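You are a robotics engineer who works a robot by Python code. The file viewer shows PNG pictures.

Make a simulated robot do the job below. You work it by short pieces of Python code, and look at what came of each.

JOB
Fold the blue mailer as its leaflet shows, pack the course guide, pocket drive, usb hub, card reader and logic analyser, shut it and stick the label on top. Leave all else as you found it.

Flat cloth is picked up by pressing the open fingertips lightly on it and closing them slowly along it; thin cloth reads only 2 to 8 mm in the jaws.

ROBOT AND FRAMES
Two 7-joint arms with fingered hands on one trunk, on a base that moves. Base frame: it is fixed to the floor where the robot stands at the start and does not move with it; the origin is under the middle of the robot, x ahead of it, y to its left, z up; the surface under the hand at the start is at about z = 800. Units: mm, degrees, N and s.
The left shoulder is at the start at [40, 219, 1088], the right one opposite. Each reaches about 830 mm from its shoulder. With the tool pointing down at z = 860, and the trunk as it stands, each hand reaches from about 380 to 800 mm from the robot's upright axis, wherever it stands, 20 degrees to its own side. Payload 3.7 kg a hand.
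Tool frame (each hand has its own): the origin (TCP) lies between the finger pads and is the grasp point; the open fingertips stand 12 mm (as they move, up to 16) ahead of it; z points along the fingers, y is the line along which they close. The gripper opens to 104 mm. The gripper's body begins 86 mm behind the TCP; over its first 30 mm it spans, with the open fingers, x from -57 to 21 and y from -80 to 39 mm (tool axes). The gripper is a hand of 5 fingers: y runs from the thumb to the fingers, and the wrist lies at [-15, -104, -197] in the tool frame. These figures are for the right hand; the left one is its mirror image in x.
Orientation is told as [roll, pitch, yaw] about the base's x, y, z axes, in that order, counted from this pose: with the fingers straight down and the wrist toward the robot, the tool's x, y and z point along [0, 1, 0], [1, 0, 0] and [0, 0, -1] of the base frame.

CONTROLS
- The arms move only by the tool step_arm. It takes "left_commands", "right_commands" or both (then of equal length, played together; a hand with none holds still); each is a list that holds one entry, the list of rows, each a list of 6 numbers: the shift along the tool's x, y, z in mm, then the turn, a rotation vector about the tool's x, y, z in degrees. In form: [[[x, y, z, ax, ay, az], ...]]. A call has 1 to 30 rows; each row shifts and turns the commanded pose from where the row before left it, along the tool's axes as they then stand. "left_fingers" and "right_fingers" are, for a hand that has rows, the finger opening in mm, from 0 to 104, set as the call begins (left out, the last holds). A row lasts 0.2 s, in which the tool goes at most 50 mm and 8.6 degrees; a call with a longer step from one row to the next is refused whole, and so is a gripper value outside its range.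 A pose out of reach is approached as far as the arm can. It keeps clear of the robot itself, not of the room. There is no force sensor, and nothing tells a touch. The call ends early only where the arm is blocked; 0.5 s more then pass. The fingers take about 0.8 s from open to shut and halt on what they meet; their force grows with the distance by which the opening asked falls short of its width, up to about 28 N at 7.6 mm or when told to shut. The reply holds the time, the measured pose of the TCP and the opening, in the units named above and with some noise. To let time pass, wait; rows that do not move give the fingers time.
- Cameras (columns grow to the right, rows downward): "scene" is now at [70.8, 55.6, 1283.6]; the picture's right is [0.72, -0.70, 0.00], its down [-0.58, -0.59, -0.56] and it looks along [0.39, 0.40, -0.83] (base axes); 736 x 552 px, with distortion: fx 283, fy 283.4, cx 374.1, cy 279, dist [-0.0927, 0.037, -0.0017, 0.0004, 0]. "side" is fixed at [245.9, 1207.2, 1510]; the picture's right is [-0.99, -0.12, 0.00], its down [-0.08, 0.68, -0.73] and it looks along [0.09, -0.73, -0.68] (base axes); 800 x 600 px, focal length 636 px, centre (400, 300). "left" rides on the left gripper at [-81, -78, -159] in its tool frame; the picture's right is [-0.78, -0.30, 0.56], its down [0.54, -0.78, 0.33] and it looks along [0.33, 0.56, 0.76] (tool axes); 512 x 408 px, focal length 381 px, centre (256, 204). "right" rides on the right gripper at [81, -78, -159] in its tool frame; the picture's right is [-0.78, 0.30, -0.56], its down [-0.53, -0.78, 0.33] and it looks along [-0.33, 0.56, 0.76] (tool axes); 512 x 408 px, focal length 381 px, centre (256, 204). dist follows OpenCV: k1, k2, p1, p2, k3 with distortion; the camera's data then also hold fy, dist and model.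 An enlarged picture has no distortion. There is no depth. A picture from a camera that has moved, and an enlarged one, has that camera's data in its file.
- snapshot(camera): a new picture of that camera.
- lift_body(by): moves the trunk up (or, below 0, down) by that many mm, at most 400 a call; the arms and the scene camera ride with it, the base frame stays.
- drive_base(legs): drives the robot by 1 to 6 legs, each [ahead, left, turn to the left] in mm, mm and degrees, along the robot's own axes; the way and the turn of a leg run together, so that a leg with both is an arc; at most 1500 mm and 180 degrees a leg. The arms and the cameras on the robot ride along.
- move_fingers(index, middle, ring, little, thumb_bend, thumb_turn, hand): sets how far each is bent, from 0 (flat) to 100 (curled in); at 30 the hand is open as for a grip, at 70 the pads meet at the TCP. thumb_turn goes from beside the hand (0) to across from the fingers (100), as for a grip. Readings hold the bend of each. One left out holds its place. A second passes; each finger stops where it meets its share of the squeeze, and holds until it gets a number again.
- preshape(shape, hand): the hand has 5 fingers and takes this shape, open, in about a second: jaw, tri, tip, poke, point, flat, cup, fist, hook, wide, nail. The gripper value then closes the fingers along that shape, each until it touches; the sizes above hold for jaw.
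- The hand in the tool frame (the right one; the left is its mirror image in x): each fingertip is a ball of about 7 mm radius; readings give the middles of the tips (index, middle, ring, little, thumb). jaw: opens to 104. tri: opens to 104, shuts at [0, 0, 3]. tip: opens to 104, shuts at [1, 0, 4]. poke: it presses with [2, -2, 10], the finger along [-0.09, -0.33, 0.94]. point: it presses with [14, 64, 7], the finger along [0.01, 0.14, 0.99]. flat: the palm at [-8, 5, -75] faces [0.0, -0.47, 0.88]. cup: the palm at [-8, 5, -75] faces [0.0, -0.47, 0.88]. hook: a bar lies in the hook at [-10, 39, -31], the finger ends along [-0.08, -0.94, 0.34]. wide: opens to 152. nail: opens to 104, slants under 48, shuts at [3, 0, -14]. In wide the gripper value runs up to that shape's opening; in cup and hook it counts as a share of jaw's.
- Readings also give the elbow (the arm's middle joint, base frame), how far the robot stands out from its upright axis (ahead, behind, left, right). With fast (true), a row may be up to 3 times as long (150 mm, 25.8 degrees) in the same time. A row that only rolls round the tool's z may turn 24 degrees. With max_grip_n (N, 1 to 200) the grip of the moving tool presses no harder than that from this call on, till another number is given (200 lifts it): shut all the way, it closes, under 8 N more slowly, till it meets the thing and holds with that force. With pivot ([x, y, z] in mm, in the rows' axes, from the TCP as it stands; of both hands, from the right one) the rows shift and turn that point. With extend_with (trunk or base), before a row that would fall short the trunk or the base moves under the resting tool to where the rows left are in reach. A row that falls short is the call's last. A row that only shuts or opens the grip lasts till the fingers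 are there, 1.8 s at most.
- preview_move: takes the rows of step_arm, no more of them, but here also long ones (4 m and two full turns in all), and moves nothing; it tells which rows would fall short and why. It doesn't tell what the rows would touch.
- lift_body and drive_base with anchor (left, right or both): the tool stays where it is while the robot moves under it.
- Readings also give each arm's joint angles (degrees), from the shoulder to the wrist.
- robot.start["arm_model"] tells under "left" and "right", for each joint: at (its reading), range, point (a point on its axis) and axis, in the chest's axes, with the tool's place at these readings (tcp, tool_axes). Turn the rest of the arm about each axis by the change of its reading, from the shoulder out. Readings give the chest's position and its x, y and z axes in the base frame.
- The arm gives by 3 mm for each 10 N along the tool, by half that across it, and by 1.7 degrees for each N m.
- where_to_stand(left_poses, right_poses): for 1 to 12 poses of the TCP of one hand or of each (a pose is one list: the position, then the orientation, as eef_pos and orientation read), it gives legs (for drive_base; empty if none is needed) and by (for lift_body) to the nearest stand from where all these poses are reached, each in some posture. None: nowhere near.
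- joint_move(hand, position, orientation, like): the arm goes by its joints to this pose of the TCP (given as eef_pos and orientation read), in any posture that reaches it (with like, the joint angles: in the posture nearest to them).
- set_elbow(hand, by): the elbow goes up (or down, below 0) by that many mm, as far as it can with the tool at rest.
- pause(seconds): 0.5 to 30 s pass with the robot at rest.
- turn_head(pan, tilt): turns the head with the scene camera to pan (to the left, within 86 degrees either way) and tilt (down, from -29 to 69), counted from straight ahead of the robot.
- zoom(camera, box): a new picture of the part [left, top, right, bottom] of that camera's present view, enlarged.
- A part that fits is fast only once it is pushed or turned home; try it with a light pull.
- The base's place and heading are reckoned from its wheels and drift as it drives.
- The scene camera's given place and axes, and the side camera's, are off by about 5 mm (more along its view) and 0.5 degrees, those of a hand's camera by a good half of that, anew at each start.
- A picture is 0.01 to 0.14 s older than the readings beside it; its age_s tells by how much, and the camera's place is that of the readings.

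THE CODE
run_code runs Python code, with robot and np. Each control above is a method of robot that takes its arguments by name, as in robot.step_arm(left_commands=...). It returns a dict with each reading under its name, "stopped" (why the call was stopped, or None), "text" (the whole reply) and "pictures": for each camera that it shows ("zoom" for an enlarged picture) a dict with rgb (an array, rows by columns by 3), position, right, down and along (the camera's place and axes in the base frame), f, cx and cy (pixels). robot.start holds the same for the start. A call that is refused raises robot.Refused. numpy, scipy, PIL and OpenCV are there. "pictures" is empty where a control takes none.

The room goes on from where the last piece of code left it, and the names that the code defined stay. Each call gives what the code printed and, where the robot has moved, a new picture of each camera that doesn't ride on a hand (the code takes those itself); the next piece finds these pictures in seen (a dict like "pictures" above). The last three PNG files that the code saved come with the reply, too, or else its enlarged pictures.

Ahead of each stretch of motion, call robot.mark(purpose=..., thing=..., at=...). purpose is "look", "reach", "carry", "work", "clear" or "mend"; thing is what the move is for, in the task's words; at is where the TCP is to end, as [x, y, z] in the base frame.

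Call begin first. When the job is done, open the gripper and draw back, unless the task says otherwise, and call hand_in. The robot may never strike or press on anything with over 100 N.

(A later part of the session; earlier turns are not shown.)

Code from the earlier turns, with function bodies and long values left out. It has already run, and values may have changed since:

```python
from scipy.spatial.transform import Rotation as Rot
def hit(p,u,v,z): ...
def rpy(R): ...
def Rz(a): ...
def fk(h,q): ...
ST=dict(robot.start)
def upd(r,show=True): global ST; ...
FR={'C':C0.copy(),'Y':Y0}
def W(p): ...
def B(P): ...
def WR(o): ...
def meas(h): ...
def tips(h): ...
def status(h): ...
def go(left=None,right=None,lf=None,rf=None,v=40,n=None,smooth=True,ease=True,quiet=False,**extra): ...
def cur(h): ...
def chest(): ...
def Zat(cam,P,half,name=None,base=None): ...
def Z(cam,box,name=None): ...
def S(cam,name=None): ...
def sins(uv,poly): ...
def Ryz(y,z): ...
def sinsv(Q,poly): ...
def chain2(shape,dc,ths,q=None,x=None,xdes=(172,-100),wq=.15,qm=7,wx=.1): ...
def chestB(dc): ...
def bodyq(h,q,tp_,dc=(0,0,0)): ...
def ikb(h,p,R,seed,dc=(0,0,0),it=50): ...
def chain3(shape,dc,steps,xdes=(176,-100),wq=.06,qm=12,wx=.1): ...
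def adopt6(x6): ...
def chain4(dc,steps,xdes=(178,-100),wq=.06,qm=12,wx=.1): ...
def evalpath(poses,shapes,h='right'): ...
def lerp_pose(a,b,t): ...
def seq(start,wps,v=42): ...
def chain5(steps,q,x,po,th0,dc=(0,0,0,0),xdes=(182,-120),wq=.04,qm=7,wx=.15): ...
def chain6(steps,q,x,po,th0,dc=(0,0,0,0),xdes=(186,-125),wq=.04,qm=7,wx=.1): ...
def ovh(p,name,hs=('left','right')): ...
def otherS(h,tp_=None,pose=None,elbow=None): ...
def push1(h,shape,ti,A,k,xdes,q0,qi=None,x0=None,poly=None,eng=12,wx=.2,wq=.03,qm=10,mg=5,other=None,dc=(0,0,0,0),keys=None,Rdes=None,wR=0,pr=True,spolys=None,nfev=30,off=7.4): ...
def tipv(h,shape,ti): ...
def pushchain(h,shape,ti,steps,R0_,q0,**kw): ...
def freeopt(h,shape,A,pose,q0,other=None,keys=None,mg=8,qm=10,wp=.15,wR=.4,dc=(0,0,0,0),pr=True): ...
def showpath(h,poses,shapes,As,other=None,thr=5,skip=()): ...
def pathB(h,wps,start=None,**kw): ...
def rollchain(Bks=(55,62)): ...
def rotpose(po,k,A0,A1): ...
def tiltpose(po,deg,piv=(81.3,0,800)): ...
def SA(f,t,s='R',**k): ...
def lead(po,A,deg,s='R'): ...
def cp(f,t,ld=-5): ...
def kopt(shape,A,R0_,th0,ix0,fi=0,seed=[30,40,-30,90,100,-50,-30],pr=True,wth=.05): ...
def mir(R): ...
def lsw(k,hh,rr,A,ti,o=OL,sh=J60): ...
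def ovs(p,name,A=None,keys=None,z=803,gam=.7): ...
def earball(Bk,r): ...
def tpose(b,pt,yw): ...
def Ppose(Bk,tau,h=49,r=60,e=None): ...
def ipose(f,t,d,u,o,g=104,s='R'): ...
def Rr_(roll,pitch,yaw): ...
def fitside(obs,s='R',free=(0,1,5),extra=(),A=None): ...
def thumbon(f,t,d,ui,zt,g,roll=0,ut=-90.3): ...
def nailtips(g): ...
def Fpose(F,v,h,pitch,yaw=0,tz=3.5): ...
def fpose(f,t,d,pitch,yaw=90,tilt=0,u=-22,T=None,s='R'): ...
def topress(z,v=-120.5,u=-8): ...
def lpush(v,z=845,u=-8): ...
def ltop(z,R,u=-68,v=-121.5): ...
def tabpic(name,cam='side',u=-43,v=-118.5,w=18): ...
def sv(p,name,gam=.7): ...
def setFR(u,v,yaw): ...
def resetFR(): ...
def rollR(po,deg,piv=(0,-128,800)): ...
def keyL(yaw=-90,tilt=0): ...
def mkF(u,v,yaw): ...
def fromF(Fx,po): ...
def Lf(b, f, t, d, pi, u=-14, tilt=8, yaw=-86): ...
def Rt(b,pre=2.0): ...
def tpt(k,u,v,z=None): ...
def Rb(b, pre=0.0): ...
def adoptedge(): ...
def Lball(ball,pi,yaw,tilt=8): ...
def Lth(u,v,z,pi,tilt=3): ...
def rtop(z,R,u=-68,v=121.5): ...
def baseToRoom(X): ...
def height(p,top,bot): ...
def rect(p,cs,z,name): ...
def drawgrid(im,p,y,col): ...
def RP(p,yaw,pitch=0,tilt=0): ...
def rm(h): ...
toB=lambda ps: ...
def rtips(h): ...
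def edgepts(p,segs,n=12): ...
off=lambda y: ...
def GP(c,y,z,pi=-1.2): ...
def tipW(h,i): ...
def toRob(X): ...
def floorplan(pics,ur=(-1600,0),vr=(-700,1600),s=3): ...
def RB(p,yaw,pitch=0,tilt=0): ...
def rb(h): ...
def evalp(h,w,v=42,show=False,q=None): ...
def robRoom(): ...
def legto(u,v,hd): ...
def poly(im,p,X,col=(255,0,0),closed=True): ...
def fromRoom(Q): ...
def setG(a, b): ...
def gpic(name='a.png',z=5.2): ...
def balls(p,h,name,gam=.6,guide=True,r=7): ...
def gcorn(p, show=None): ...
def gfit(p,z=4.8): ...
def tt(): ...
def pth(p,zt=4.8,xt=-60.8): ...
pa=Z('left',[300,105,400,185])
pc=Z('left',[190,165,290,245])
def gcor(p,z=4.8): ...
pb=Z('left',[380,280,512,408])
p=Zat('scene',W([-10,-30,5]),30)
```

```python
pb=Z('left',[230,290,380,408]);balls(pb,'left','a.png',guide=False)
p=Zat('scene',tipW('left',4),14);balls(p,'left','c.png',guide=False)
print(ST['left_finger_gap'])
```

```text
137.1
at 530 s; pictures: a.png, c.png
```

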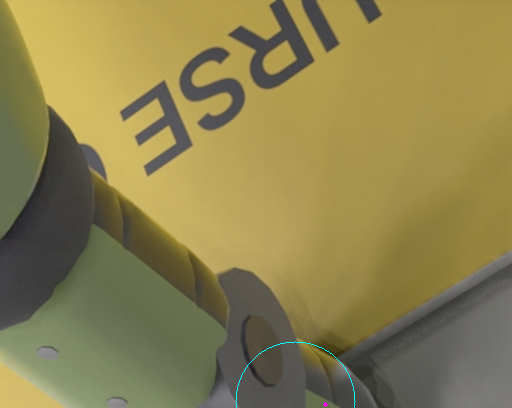

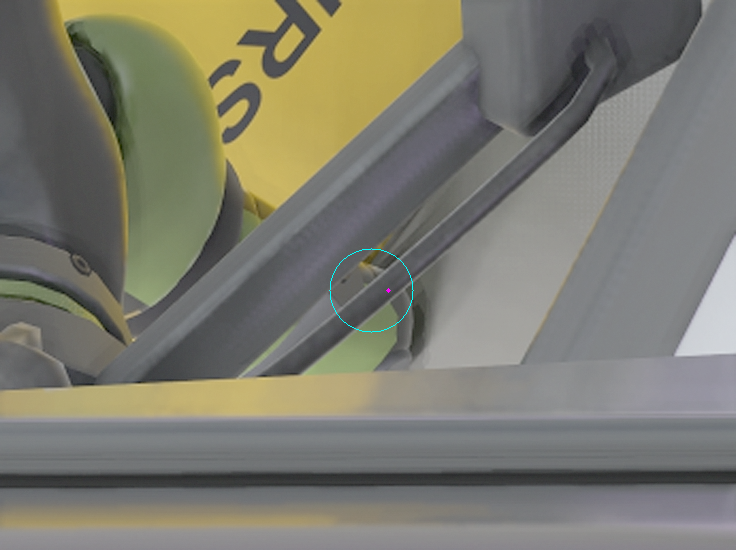

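```python
r=upd(robot.step_arm(left_commands=[[[0.]*6]*3],max_grip_n=14));tt()
p=Z('left',[250,110,512,360]);print(gcor(p))
pb=Z('left',[230,290,380,408]);balls(pb,'left','a.png',guide=False)
pc=Z('left',[180,160,280,240]);balls(pc,'left','b.png',guide=False)
```

```text
t 530.4 mid/thumb [[44.1, 2.0, 14.7], [-66.2, -1.0, 7.6]] span 110.6 [10.0, 44.0, 10.0, 10.0, 9.0, 98.0] [[10.7, 41.7, 3.1], [-4.3, -67.7, -2.3]] d [ 0.7 -0.6 -0.4] [ 0.1 -6.5 -6.3]
(array([ 44.5, -69.9,   4.8]), array([-63.1, -71.3,   4.8]), 107.6)
at 530 s; pictures: scene, side, a.png, b.png
```

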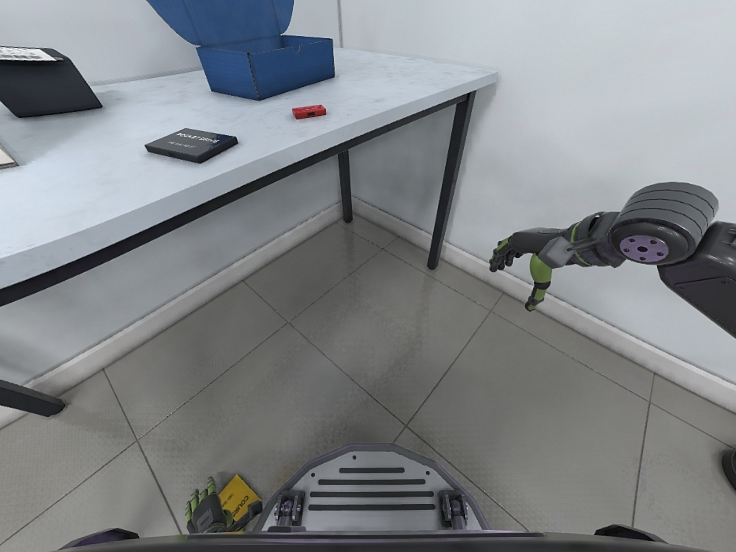

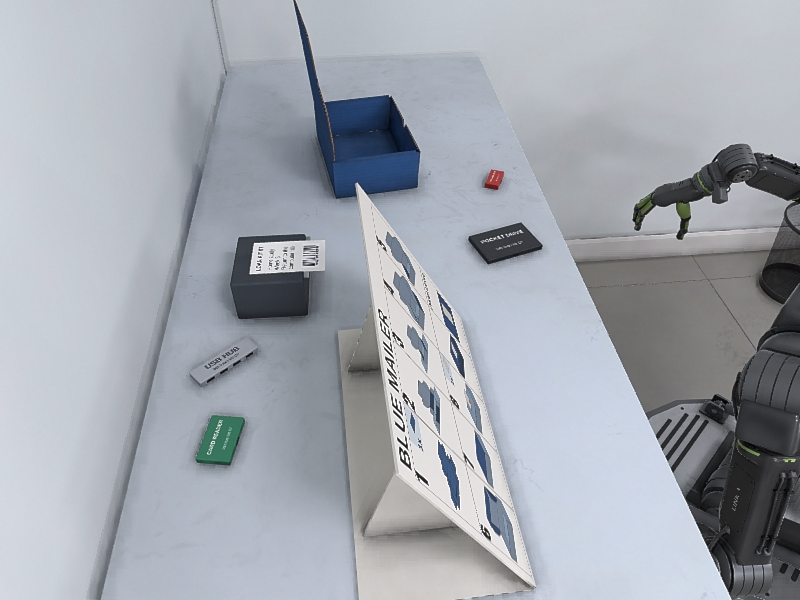

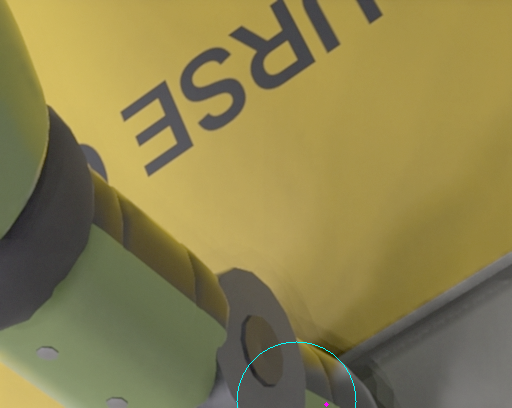

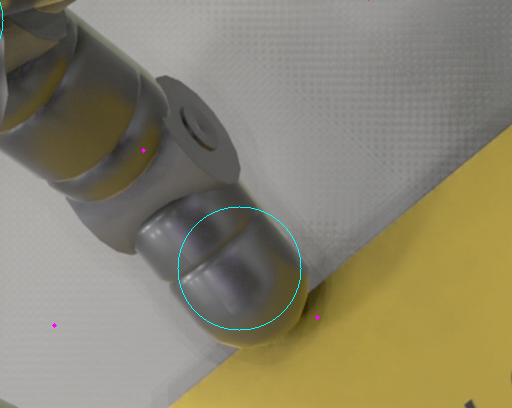

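```python
r=upd(robot.move_fingers(hand='left',middle=45));tt()
p=Z('left',[250,110,512,360]);print(gcor(p))
pb=Z('left',[230,290,380,408]);balls(pb,'left','a.png',guide=False)
pc=Z('left',[180,160,280,240]);balls(pc,'left','b.png',guide=False)
```

```text
t 531.3 mid/thumb [[44.1, 3.1, 12.6], [-66.0, -0.9, 7.6]] span 110.3 [10.0, 43.0, 10.0, 10.0, 8.0, 98.0] [[11.7, 41.2, 5.1], [-4.3, -67.7, -2.3]] d [ 0.8 -0.5 -0.4] [ 0.1 -6.5 -6.3]
(array([ 43.2, -69.1,   4.8]), array([-61.9, -71.1,   4.8]), 105.1)
at 531 s; pictures: scene, side, a.png, b.png
```

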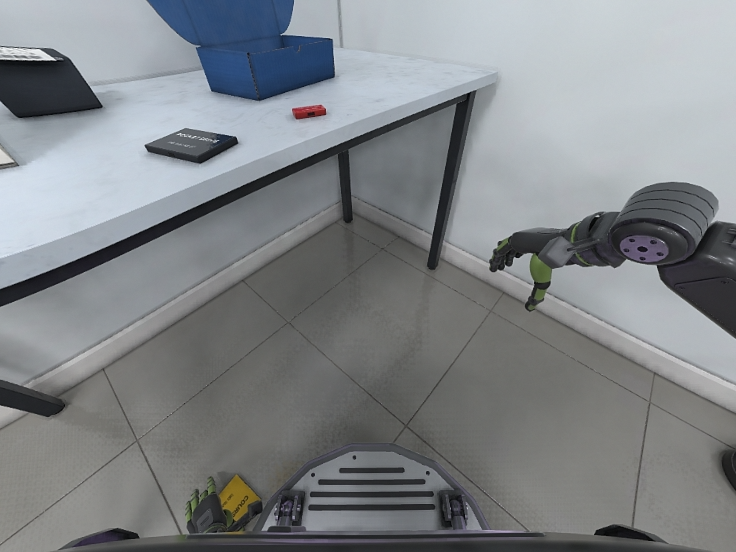

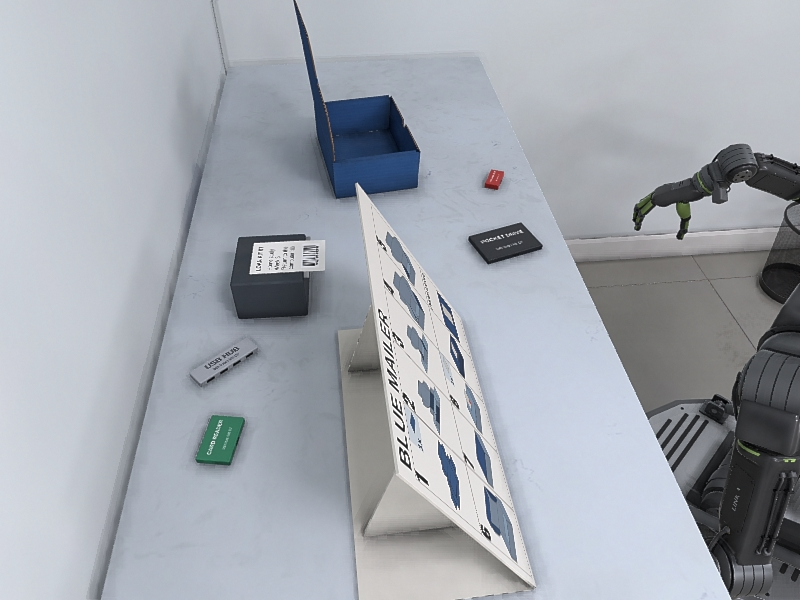

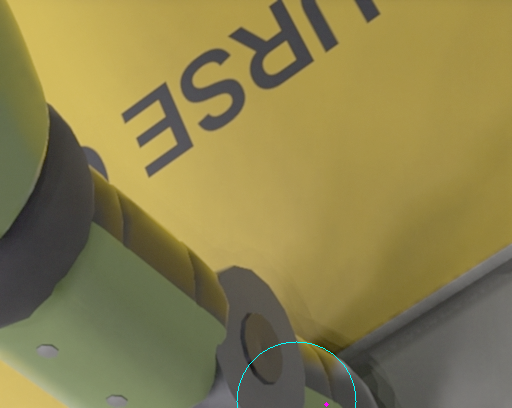

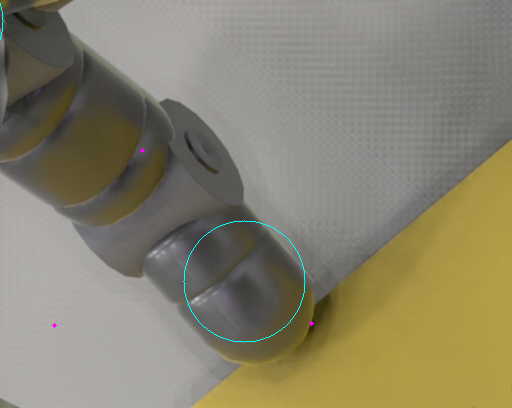

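```python
c=cur('left');print(c[0],rpy(c[1]))
go(left=[(c[0]+[1.5,0,4.5],[0,-5.6,-6])],n=6,quiet=True,check=False,ease=False);tt()
p=Z('left',[250,110,512,360]);print(gcor(p))
pb=Z('left',[230,290,380,408]);balls(pb,'left','a.png',guide=False)
pc=Z('left',[180,160,280,240]);balls(pc,'left','b.png',guide=False)
p=Zat('scene',W([-10,-30,5]),30);sv(p,'c.png')
```

```text
[ 0.7 -3.5 13.4] [ 0.  -6.8 -6. ]
t 533.0 mid/thumb [[44.2, 2.4, 17.8], [-61.3, -1.6, 11.7]] span 105.8 [10.0, 44.0, 10.0, 10.0, 11.0, 98.0] [[10.7, 40.9, 3.8], [-4.6, -63.7, -0.3]] d [ 0.  -0.3 -0.3] [ 0.1 -5.6 -6.2]
(array([ 40.7, -70.1,   4.8]), array([-64.4, -71.9,   4.8]), 105.1)
at 533 s; pictures: scene, side, a.png, b.png, c.png
```

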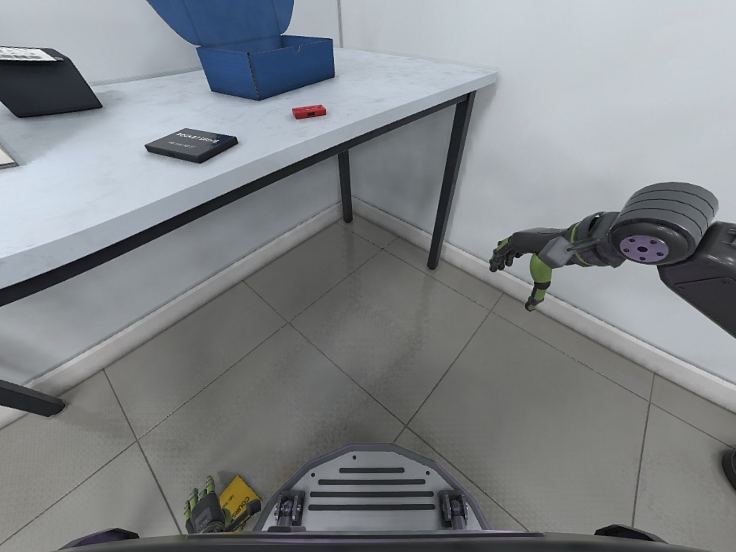

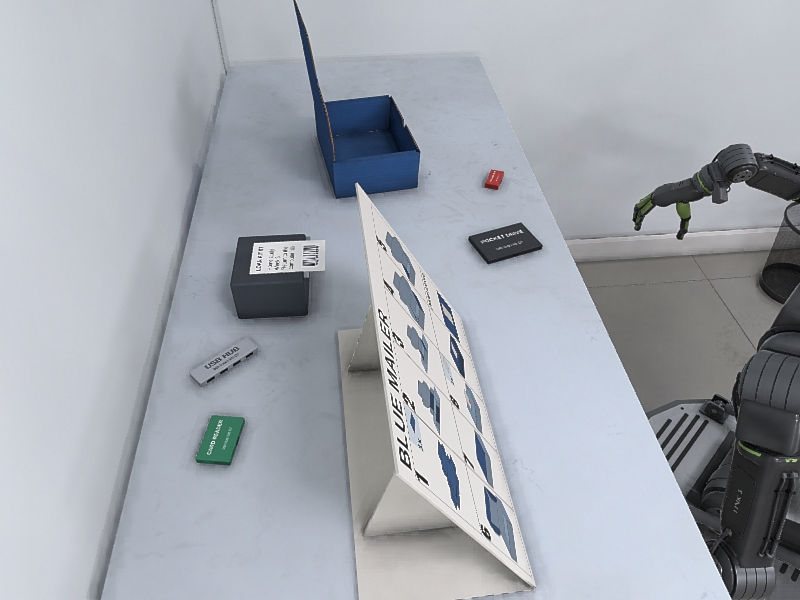

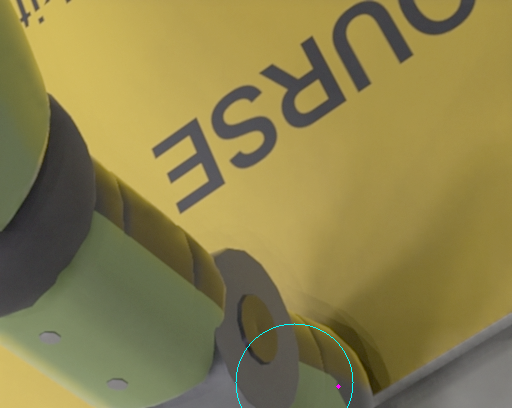

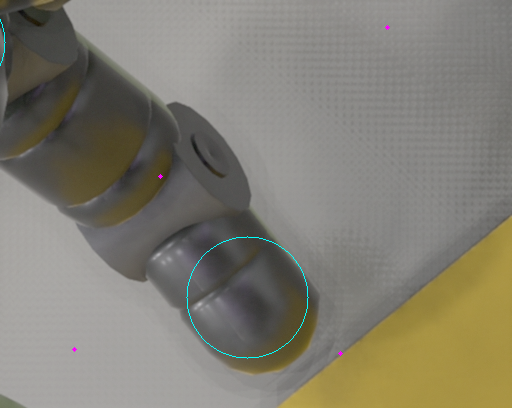

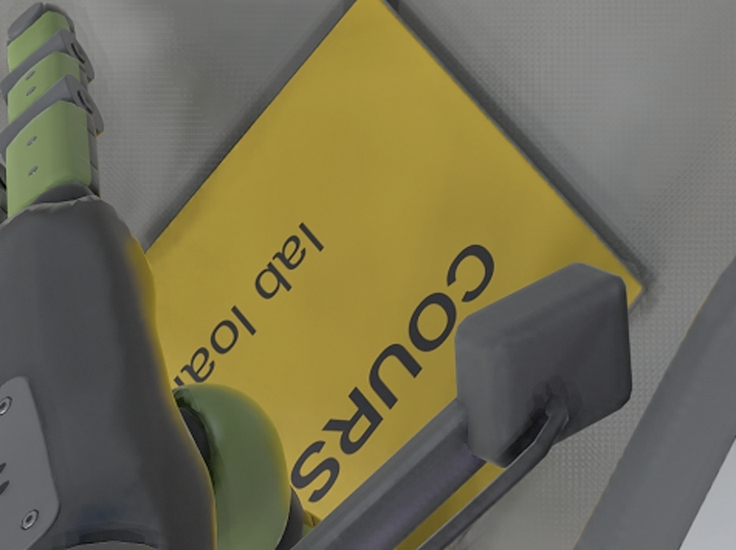

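```python
FR['C']=W([-13,2.5,0]);FR['Y']+=1.0
c=cur('left');print(c[0],rpy(c[1]))
r=upd(robot.move_fingers(hand='left',middle=24));tt()
go(left=[([8,-4,19.5],[0,-3.5,-6]),([-5,-4,17],[0,-1.2,-6])],n=4,quiet=True,check=False,max_grip_n=200);tt()
r=upd(robot.move_fingers(hand='left',thumb_bend=34));tt()
p=Z('left',[250,110,512,360]);print(gcor(p));print(gfit(S('left')))
```

```text
[15.1 -6.3 17.9] [ 0.  -5.6 -7. ]
t 534.3 mid/thumb [[83.2, -4.4, 21.3], [-48.2, -3.2, 11.8]] span 131.7 [10.0, 26.0, 10.0, 10.0, 14.0, 100.0] [[10.6, 67.1, 2.8], [-4.6, -63.7, -0.3]] d [ 0.2 -0.3 -0.3] [ 0.1 -5.5 -7.2]
t 535.5 mid/thumb [[66.1, -1.4, 14.5], [-66.0, -2.9, 13.5]] span 132.1 [9.0, 24.0, 10.0, 10.0, 16.0, 100.0] [[10.6, 69.3, 2.7], [-4.6, -61.9, 0.5]] d [ 1.  -0.8 -1.5] [ 0.  -1.4 -6. ]
t 536.3 mid/thumb [[66.3, -1.3, 14.5], [-58.4, 0.9, 10.7]] span 124.8 [9.0, 24.0, 10.0, 10.0, 33.0, 99.0] [[10.6, 69.3, 2.7], [-0.1, -55.0, 3.5]] d [ 1.3 -0.7 -1.5] [ 0.  -1.4 -6. ]
(array([ 52.5, -72.7,   4.8]), array([-52.1, -72.7,   4.8]), 104.7)
{'far': (52.8, -0.3, 0.19), 'near': (-51.2, -0.8, 0.12), 'right': (-73.2, -0.3, 0.11)}
at 536 s; pictures: scene, side, 1329_zoom.png
```

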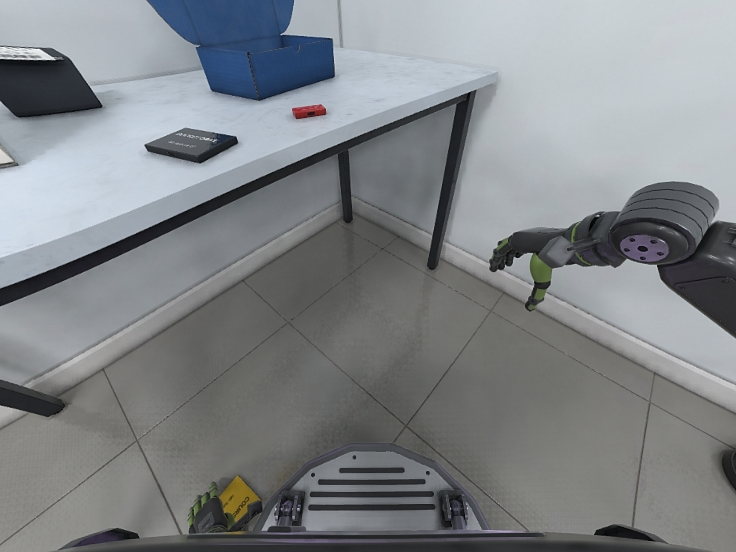

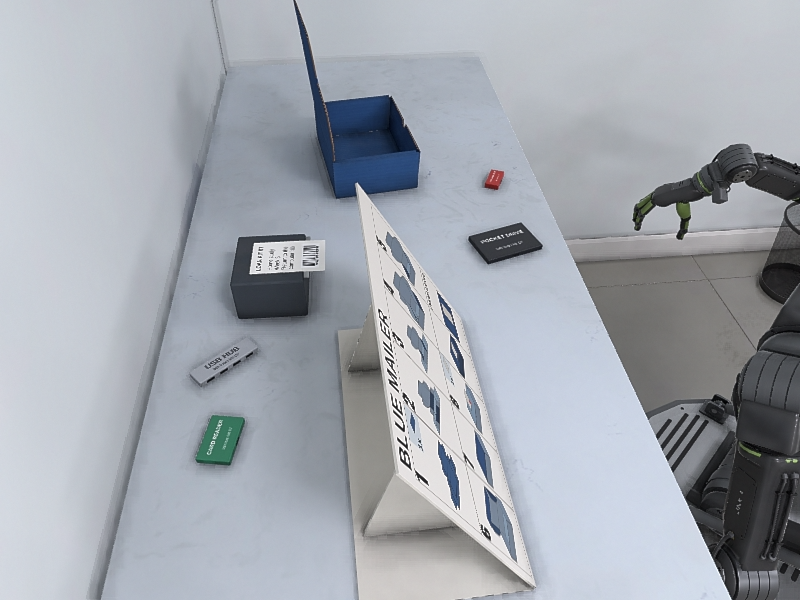

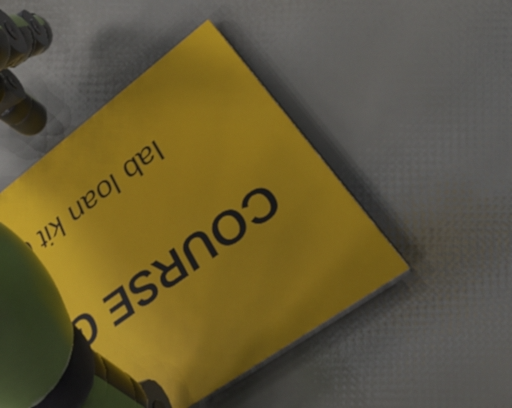

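```python
go(left=[([-6,-4.3,14.5],[0,-0.6,-5.3]),([-6,-4.3,11.6],[0,-0.4,-5.3])],n=3,quiet=True,check=False);tt()
r=upd(robot.move_fingers(hand='left',middle=30));tt()
print(gfit(S('left')))
```

```text
t 537.5 mid/thumb [[64.4, -1.0, 7.3], [-60.6, 1.2, 6.4]] span 125.0 [9.0, 24.0, 10.0, 10.0, 33.0, 99.0] [[10.6, 69.3, 2.7], [0.7, -55.3, 3.0]] d [ 0.4 -0.6 -1.9] [-0.2 -0.3 -5.6]
t 538.8 mid/thumb [[52.5, -1.0, 7.4], [-62.2, 2.9, 8.7]] span 114.7 [9.0, 31.0, 10.0, 10.0, 33.0, 100.0] [[10.2, 57.7, 4.1], [3.0, -56.8, 1.8]] d [ 0.  -1.3 -0.6] [-0.1 -0.5 -5.6]
{'far': (45.7, -0.6, 0.18), 'near': (-50.0, -9.3, 2.37), 'right': (-74.3, -0.7, 0.11)}
at 539 s; pictures: scene, side
```

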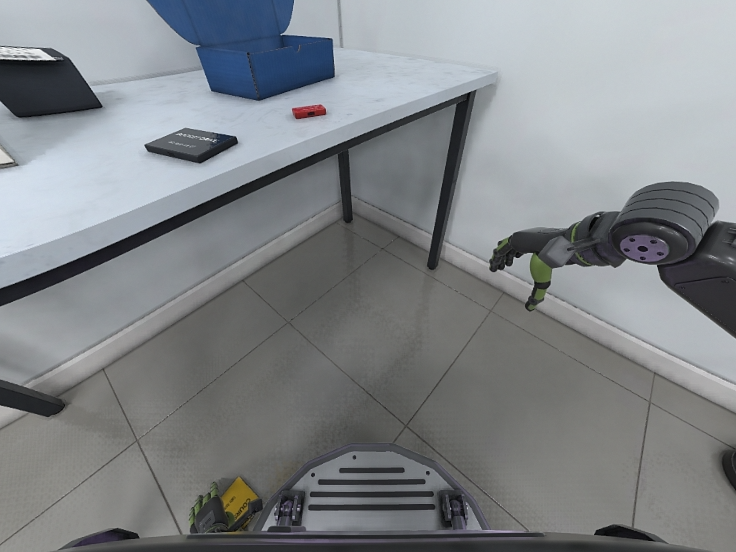

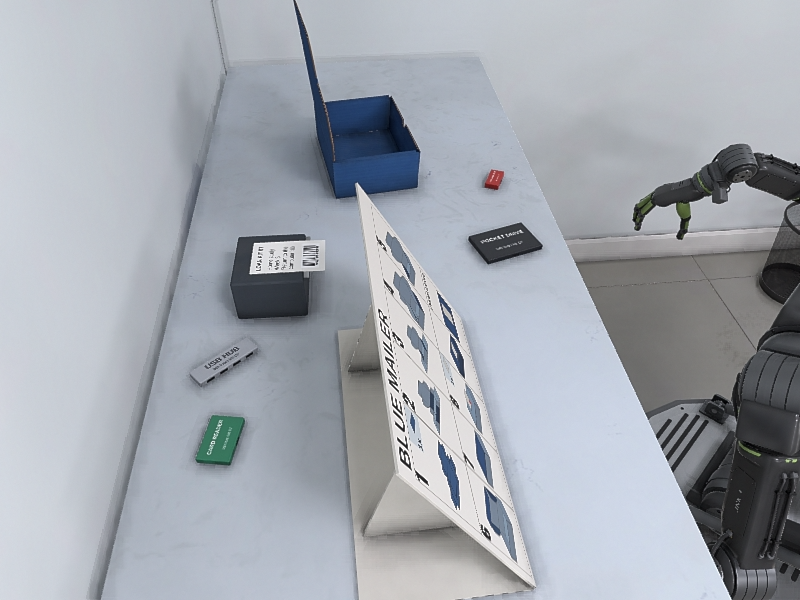

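```python
go(left=[([-6,-4.3,8.4],[0,-1.0,-5.3])],n=3,quiet=True,check=False);tt()
print(gfit(S('left')));p=Z('left',[250,110,512,360]);print(gcor(p))
pb=Z('left',[210,280,360,398]);balls(pb,'left','a.png',guide=False)
pc=Z('left',[170,140,270,220]);balls(pc,'left','b.png',guide=False)
p=Zat('scene',tipW('left',4),14);balls(p,'left','c.png',guide=False)
```

```text
t 539.9 mid/thumb [[54.3, 0.8, 5.9], [-65.7, 6.8, 7.1]] span 120.1 [9.0, 30.0, 10.0, 10.0, 14.0, 100.0] [[11.5, 58.7, 4.2], [6.1, -61.2, -0.2]] d [ 0.6 -0.8  0.1] [ 0.3 -1.5 -5.5]
{'far': (48.2, -1.1, 0.18), 'near': (-56.0, -1.7, 0.11), 'right': (-72.3, -1.4, 0.11)}
(array([ 46.7, -72.5,   4.8]), array([-58.1, -70.7,   4.8]), 104.8)
at 540 s; pictures: scene, side, a.png, b.png, c.png
```

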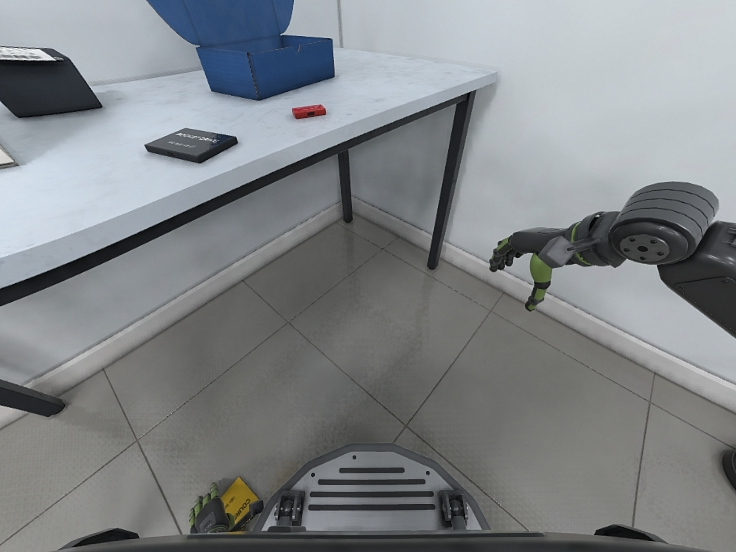

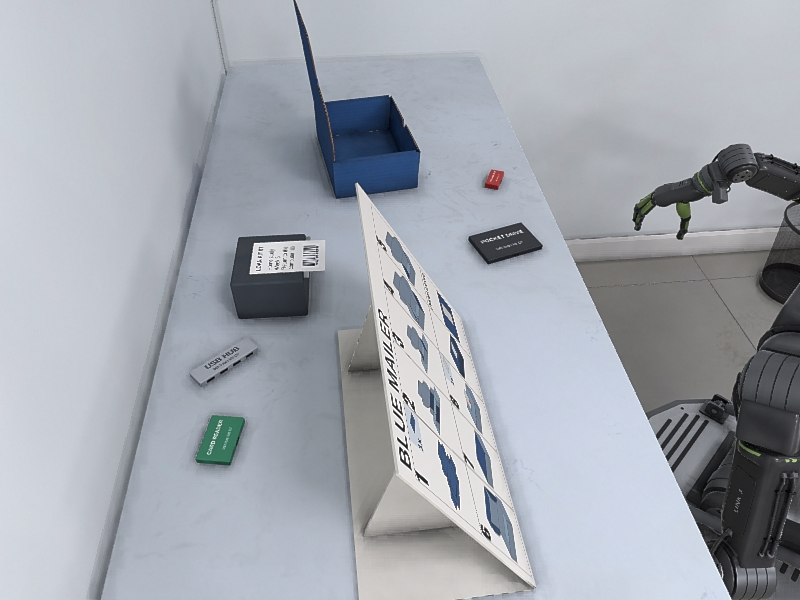

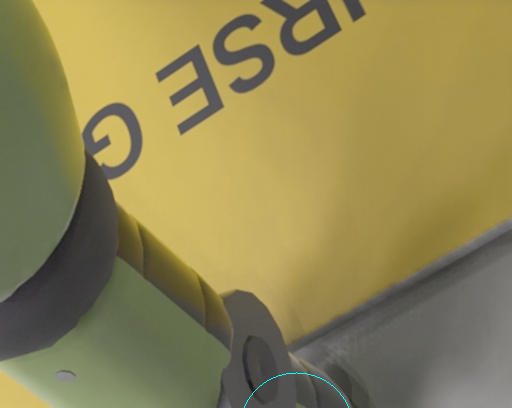

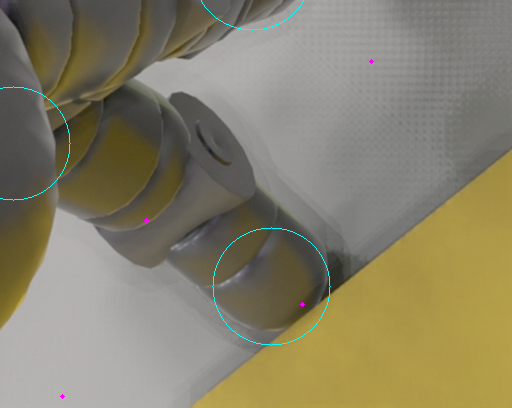

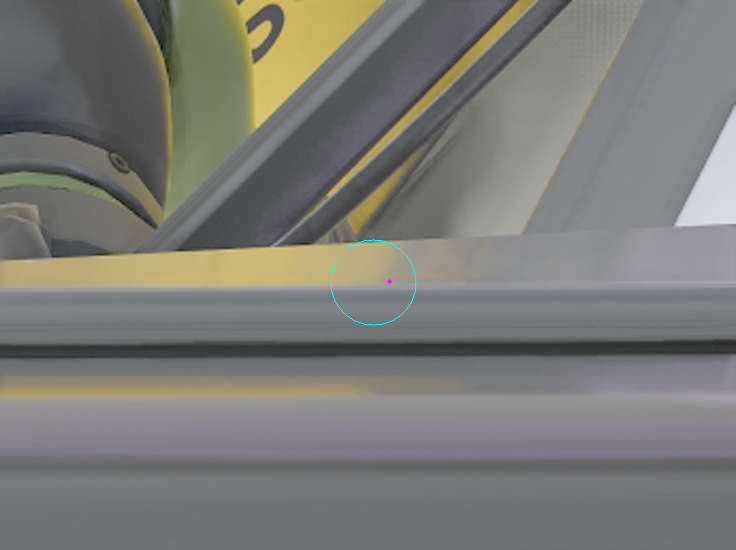

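```python
r=upd(robot.move_fingers(hand='left',middle=35));tt()
print(gfit(S('left')));p=Z('left',[250,110,512,360]);print(gcor(p))
```

```text
t 541.2 mid/thumb [[53.5, 0.9, 7.9], [-63.6, 7.7, 7.8]] span 117.3 [9.0, 34.0, 10.0, 10.0, 25.0, 100.0] [[11.2, 55.1, 2.9], [6.6, -62.1, -0.1]] d [ 3.6 -0.6  0.9] [ 0.2 -1.5 -5.6]
{'far': (46.6, -1.7, 0.17), 'near': (-58.1, -1.9, 0.09), 'right': (-74.2, -1.7, 0.11)}
(array([ 44.5, -74.5,   4.8]), array([-60.6, -72.2,   4.8]), 105.1)
at 541 s; pictures: scene, side, 1346_zoom.png
```

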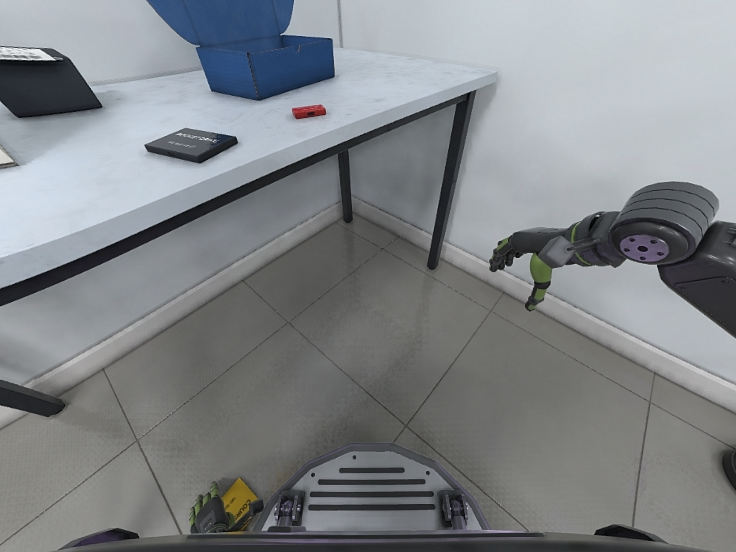

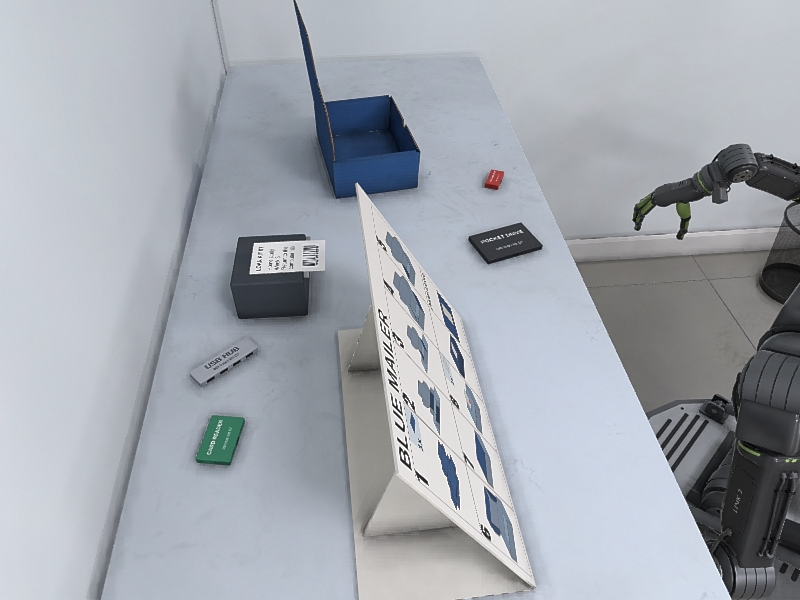

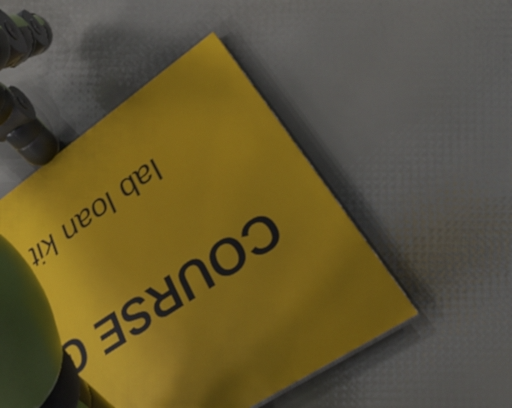

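```python
go(left=[([-4.5,-4.3,13.5],[0,-1.2,-5.3])],n=6,quiet=True,check=False,ease=False);tt()
print(gfit(S('left')))
go(left=[([-4.5,-4.3,20],[0,-1.0,-5.3])],n=6,quiet=True,check=False,ease=False);tt()
print(gfit(S('left')));p=Z('left',[250,110,512,360]);print(gcor(p))
p=Z('left',[150,110,500,408]);balls(p,'left','b.png')
```

```text
t 542.5 mid/thumb [[46.0, 4.0, 9.8], [-63.5, 9.2, 12.2]] span 109.7 [9.0, 38.0, 10.0, 10.0, 12.0, 100.0] [[12.2, 49.0, 3.3], [6.8, -60.5, -0.6]] d [ 0.5  0.9 -1.1] [ 0.1 -0.8 -5.6]
{'far': (41.7, -1.3, 0.17), 'near': (-62.7, -1.3, 0.1), 'right': (-72.6, -1.3, 0.12)}
t 544.0 mid/thumb [[45.5, 0.5, 16.7], [-66.0, 10.3, 19.9]] span 112.0 [9.0, 39.0, 10.0, 10.0, 22.0, 100.0] [[11.8, 47.8, 2.5], [10.8, -64.1, -2.5]] d [ 1.3 -2.3 -1.6] [ 0.1 -0.9 -5.6]
{'far': (40.9, -0.9, 0.18), 'near': (-62.7, -1.2, 0.1), 'right': (-70.8, -1.4, 0.12)}
(array([ 39.6, -70.7,   4.8]), array([-64.4, -69.1,   4.8]), 104.0)
at 544 s; pictures: scene, side, b.png
```

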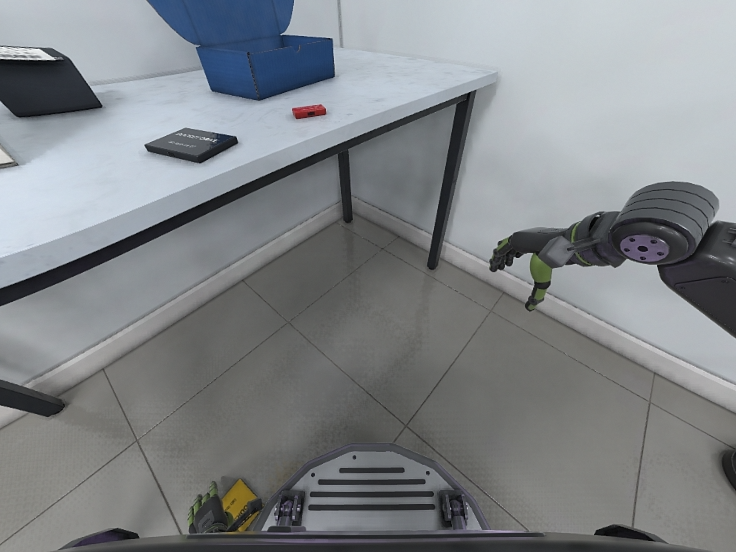

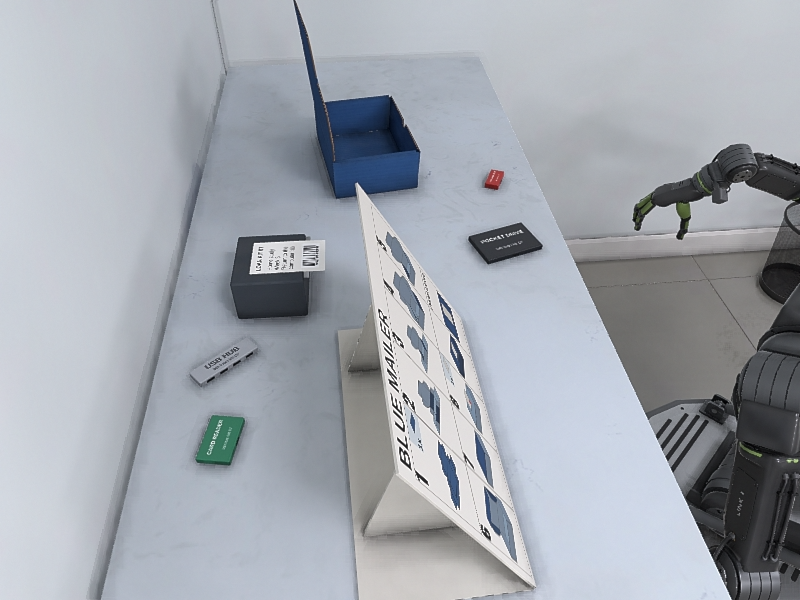

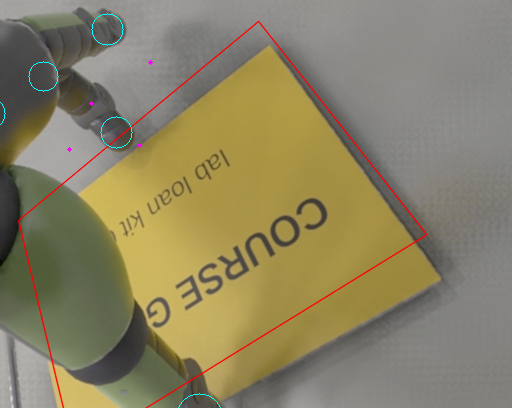

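```python
FR['C']=W([-10.9,2.3,0]);FR['Y']+=-1.2
go(left=[([0,-9,30],[-14,-2.3,-6])],v=10,quiet=True,check=True)
r=upd(robot.preshape(shape='wide',hand='left'))
r=upd(robot.step_arm(left_commands=[[[0.]*6]],left_fingers=110.,max_grip_n=200))
r=upd(robot.pause(seconds=0.5))
status('left');print(tips('left'),ST['left_fingertips'],ST['left_bend'])
print(gfit(S('left')))
p=S('left');balls(p,'left','b.png')
```

```text
left: tcp[  0.8 -11.9  28.5] rpy[-13.7  -2.2  -6. ] d(meas-cmd)[ 0.8 -2.9 -1.5] dang[0.3 0.1 0.1] gap 110.1 q[-28.  24. -24.  54. -91. -29. 172.] elbow[-149.  135.  496.]
   index [ 60.7 -24.   31.1] mid [63.3 -8.2 24.4] thumb [-61.4  -5.4  26.2] | tool [-5.7, 60.9, 1.1] [0.0, -62.6, -0.1]
[[ 60.7 -24.   31.1]
 [ 63.3  -8.2  24.4]
 [ 66.4   7.3  26. ]
 [ 65.   28.6  41.5]
 [-61.4  -5.4  26.2]] [[-5.7, 60.9, 1.1], [11.4, 61.6, 3.9], [26.3, 63.1, -1.3], [43.1, 60.1, -21.5], [0.0, -62.6, -0.1]] [29.0, 28.0, 28.0, 26.0, 38.0, 97.0]
{'far': (51.0, 0.1, 0.2), 'near': (-52.8, -0.0, 0.11), 'right': (-73.4, -0.1, 0.13)}
at 551 s; pictures: scene, side, b.png
```

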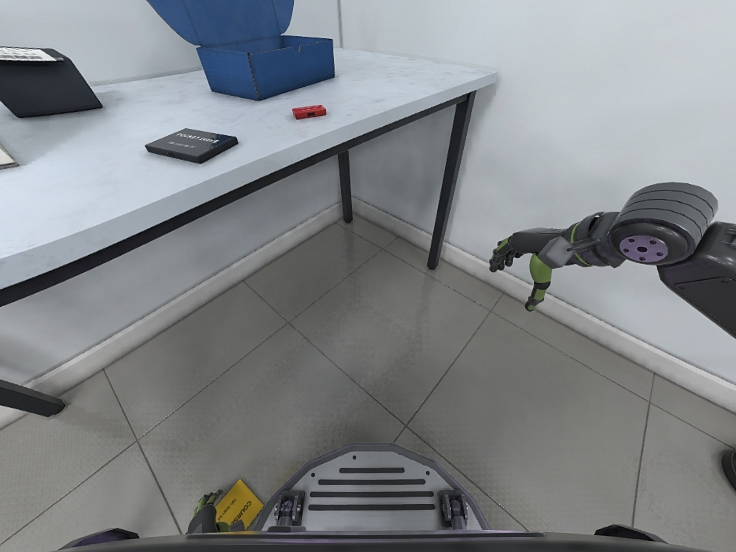

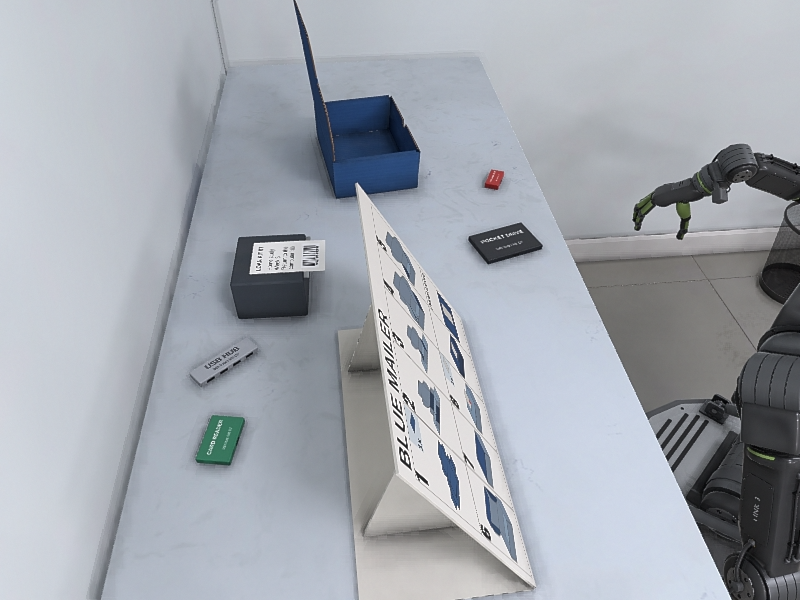

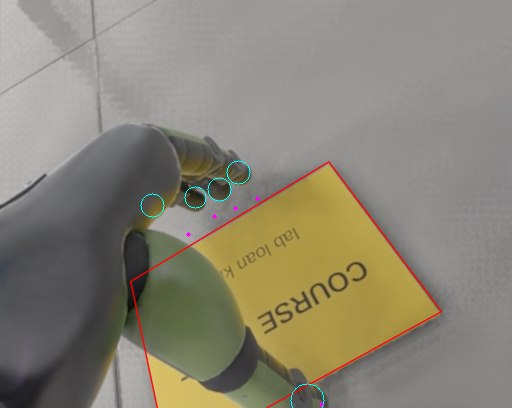

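```python
def t5(): print('t',ST['time_s'],'gap',ST['left_finger_gap'],np.round(tips('left')[[0,1,2,4]],1).tolist(),'tool',np.array(ST['left_fingertips'])[[1,2,4]].tolist(),'d',np.round(B(meas('left')[0])-cur('left')[0],1),np.round(rpy(Rz(-FR['Y'])@meas('left')[1]),1))
go(left=[([-1,-6.5,18],[-14,-2.3,-6]),([-1,-6.5,12.2],[-14,-2.4,-6])],n=5,quiet=True,check=False);t5()
r=upd(robot.step_arm(left_commands=[[[0.]*6]],left_fingers=94.,max_grip_n=8));t5()
r=upd(robot.pause(seconds=0.6));t5()
print(gfit(S('left')))
p=Z('left',[150,130,470,408]);balls(p,'left','b.png')
```

```text
!! None {'left hand out of reach, approached as far as the arm can': 'row 2 (row 2: joint 7 at its end (1 is at the shoulder); short by 4.0 mm and 0.0 degrees)'}
left: tcp[ 1.  -8.1 27.5] rpy[-13.7  -2.2  -6. ] d(meas-cmd)[ 1.   0.9 -2.5] dang[0.3 0.1 0.1] gap 110.1 q[-27.  24. -24.  53. -91. -29. 173.] elbow[-147.  135.  495.]
   index [ 60.9 -20.2  30.1] mid [63.6 -4.4 23.4] thumb [-61.2  -1.6  25.2] | tool [-5.7, 60.9, 1.1] [0.0, -62.6, -0.1]
Traceback (most recent call last):
  File "code338", line 2, in <module>
    go(left=[([-1,-6.5,18],[-14,-2.3,-6]),([-1,-6.5,12.2],[-14,-2.4,-6])],n=5,quiet=True,check=False);t5()
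    ~~^^^^^^^^^^^^^^^^^^^^^^^^^^^^^^^^^^^^^^^^^^^^^^^^^^^^^^^^^^^^^^^^^^^^^^^^^^^^^^^^^^^^^^^^^^^^^^^
  File "code14", line 68, in go
    return run(plan(left,right,v,n,smooth,ease),lf,rf,quiet,**extra)
  File "code56", line 16, in run
    raise RuntimeError('call ended early')
RuntimeError: call ended early
at 552 s; pictures: scene, side
```

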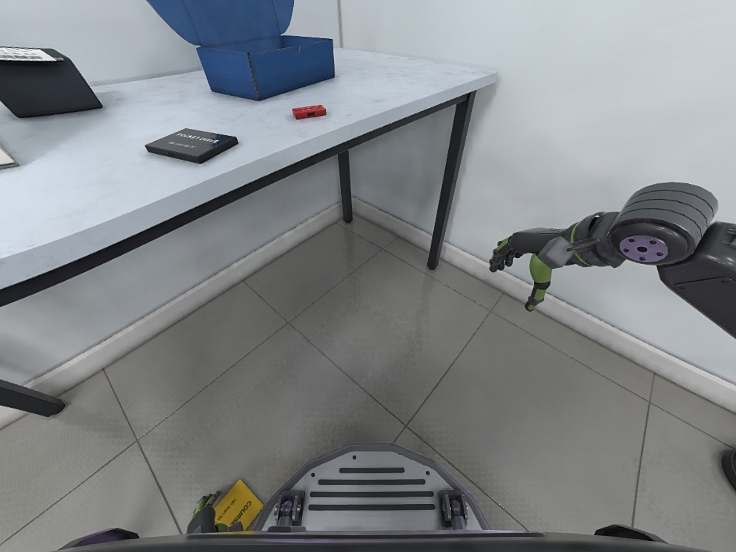

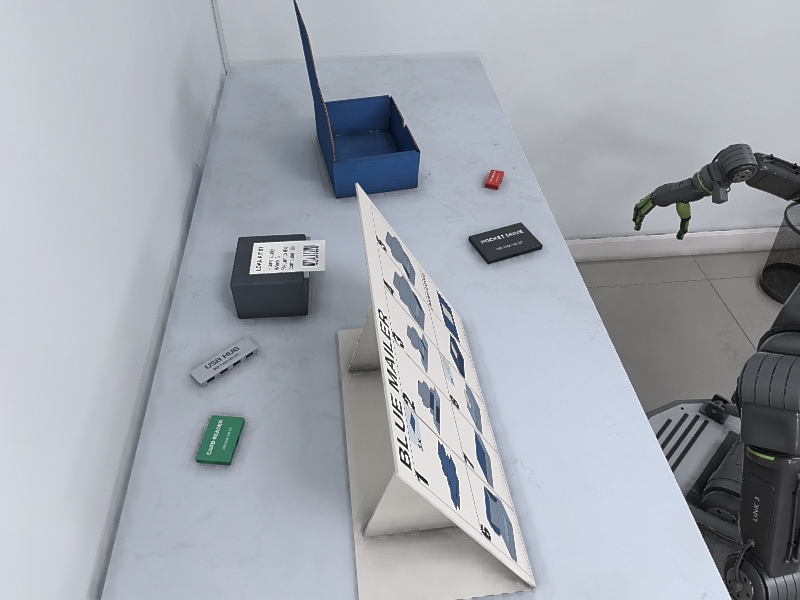

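```python
from scipy.optimize import least_squares
def ikfix(h,p,R,q0,j,val):
    c,Rc=chest();pt=Rc.T@(W(p)-c);Rt=Rc.T@WR(R)
    def f(x):
        q=np.insert(x,j,val);a,b,_,_=fk(h,q);return np.r_[a-pt,200*Rot.from_matrix(Rt@b.T).as_rotvec()]
    s=least_squares(f,np.delete(q0,j));q=np.insert(s.x,j,val);return q,np.linalg.norm(s.fun),c+fk(h,q)[2]@Rc.T
q0=np.array(ST['left_joint angles'])
for sgn in(1,-1):
    q=q0.copy()
    for d in range(0,50,8):
        q,e,Pj=ikfix('left',[-1,-6.5,12],[-14,-2.4,-6],q,2,q0[2]+sgn*d);print(np.round(q),'%.1f'%e,'elbow rob',np.round(toRob(Pj[3])[0]),'room',np.round(baseToRoom(Pj[3])[0]))
```

```text
[ -23.   21.  -24.   43. -104.  -29.  185.] 0.0 elbow rob [-61. 324. 482.] room [-529.  718.  482.]
[ -24.   18.  -16.   43. -113.  -26.  187.] 0.0 elbow rob [-66. 312. 480.] room [-542.  715.  480.]
[ -25.   15.   -8.   43. -124.  -23.  191.] 0.0 elbow rob [-71. 300. 478.] room [-554.  710.  478.]
[ -25.   12.    0.   43. -137.  -21.  196.] 0.0 elbow rob [-73. 286. 475.] room [-566.  703.  475.]
[ -25.    9.    8.   43. -152.  -19.  204.] 0.0 elbow rob [-73. 273. 472.] room [-576.  694.  472.]
[ -24.    6.   16.   43. -169.  -18.  214.] 0.0 elbow rob [-71. 259. 469.] room [-585.  684.  469.]
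[ -23.    3.   24.   43. -188.  -18.  225.] 0.0 elbow rob [-67. 246. 466.] room [-593.  673.  466.]
[ -23.   21.  -24.   43. -104.  -29.  185.] 0.0 elbow rob [-61. 324. 482.] room [-529.  718.  482.]
[-22.  23. -32.  43. -95. -32. 184.] 0.0 elbow rob [-53. 335. 484.] room [-516.  719.  484.]
[-20.  25. -40.  43. -88. -35. 184.] 0.0 elbow rob [-45. 344. 485.] room [-504.  718.  485.]
[-18.  27. -48.  43. -81. -38. 184.] 0.0 elbow rob [-36. 352. 486.] room [-491.  716.  486.]
[-16.  29. -56.  43. -75. -41. 185.] 0.0 elbow rob [-26. 358. 487.] room [-480.  713.  487.]
[-13.  30. -64.  43. -70. -43. 187.] 0.0 elbow rob [-15. 363. 487.] room [-469.  708.  487.]
[-10.  31. -72.  43. -64. -46. 188.] 0.0 elbow rob [ -4. 367. 487.] room [-460.  702.  487.]
at 552 s; pictures: none, as the robot has not moved
```

```python
def ikshift(h,p,R,q0,dx,dy,dh=0,dz=0):
    c,Rc=chest();x,y,hd=ST['robot x, y, heading'];c2=c+Rz(hd)@[dx,dy,dz];Rc2=Rz(dh)@Rc
    pt=Rc2.T@(W(p)-c2);Rt=Rc2.T@WR(R)
    def f(q):
        a,b,_,_=fk(h,q);return np.r_[a-pt,200*Rot.from_matrix(Rt@b.T).as_rotvec(),0.01*(q[2]-q0[2])]
    s=least_squares(f,q0);Pj=fk(h,s.x)[2];return s.x,np.linalg.norm(s.fun),Pj
for dx,dy,dh in[(0,0,0),(-40,0,0),(-70,0,0),(-70,20,0),(-100,20,0),(-70,40,0),(0,0,10),(0,0,-10),(0,0,-20)]:
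    q,e,Pj=ikshift('left',[-1,-6.5,12],[-14,-2.4,-6],q0,dx,dy,dh);print(dx,dy,dh,np.round(q),'%.1f'%e,'wrist',np.round(Pj[5]),'r',round(np.hypot(*Pj[5][:2])))
```

```text
0 0 0 [ -23.   21.  -24.   43. -104.  -29.  185.] 0.0 wrist [  -0.  333. -568.] r 333
-40 0 0 [-20.  21. -24.  44. -97. -26. 178.] 0.0 wrist [  40.  333. -568.] r 336
-70 0 0 [-16.  21. -24.  43. -92. -25. 173.] 0.0 wrist [  70.  333. -568.] r 341
-70 20 0 [-17.  19. -24.  46. -89. -26. 168.] 0.0 wrist [  70.  313. -568.] r 321
-100 20 0 [-14.  19. -24.  44. -85. -25. 163.] 0.0 wrist [ 100.  313. -568.] r 329
-70 40 0 [-18.  18. -24.  47. -87. -28. 164.] 0.0 wrist [  70.  293. -568.] r 302
0 0 10 [ -18.   21.  -24.   44. -108.  -23.  179.] 0.0 wrist [  58.  328. -568.] r 333
0 0 -10 [ -27.   19.  -24.   39. -101.  -35.  193.] 0.0 wrist [ -58.  328. -568.] r 334
0 0 -20 [ -29.   16.  -24.   32. -101.  -40.  203.] 0.0 wrist [-115.  313. -568.] r 334
at 552 s; pictures: none, as the robot has not moved
```

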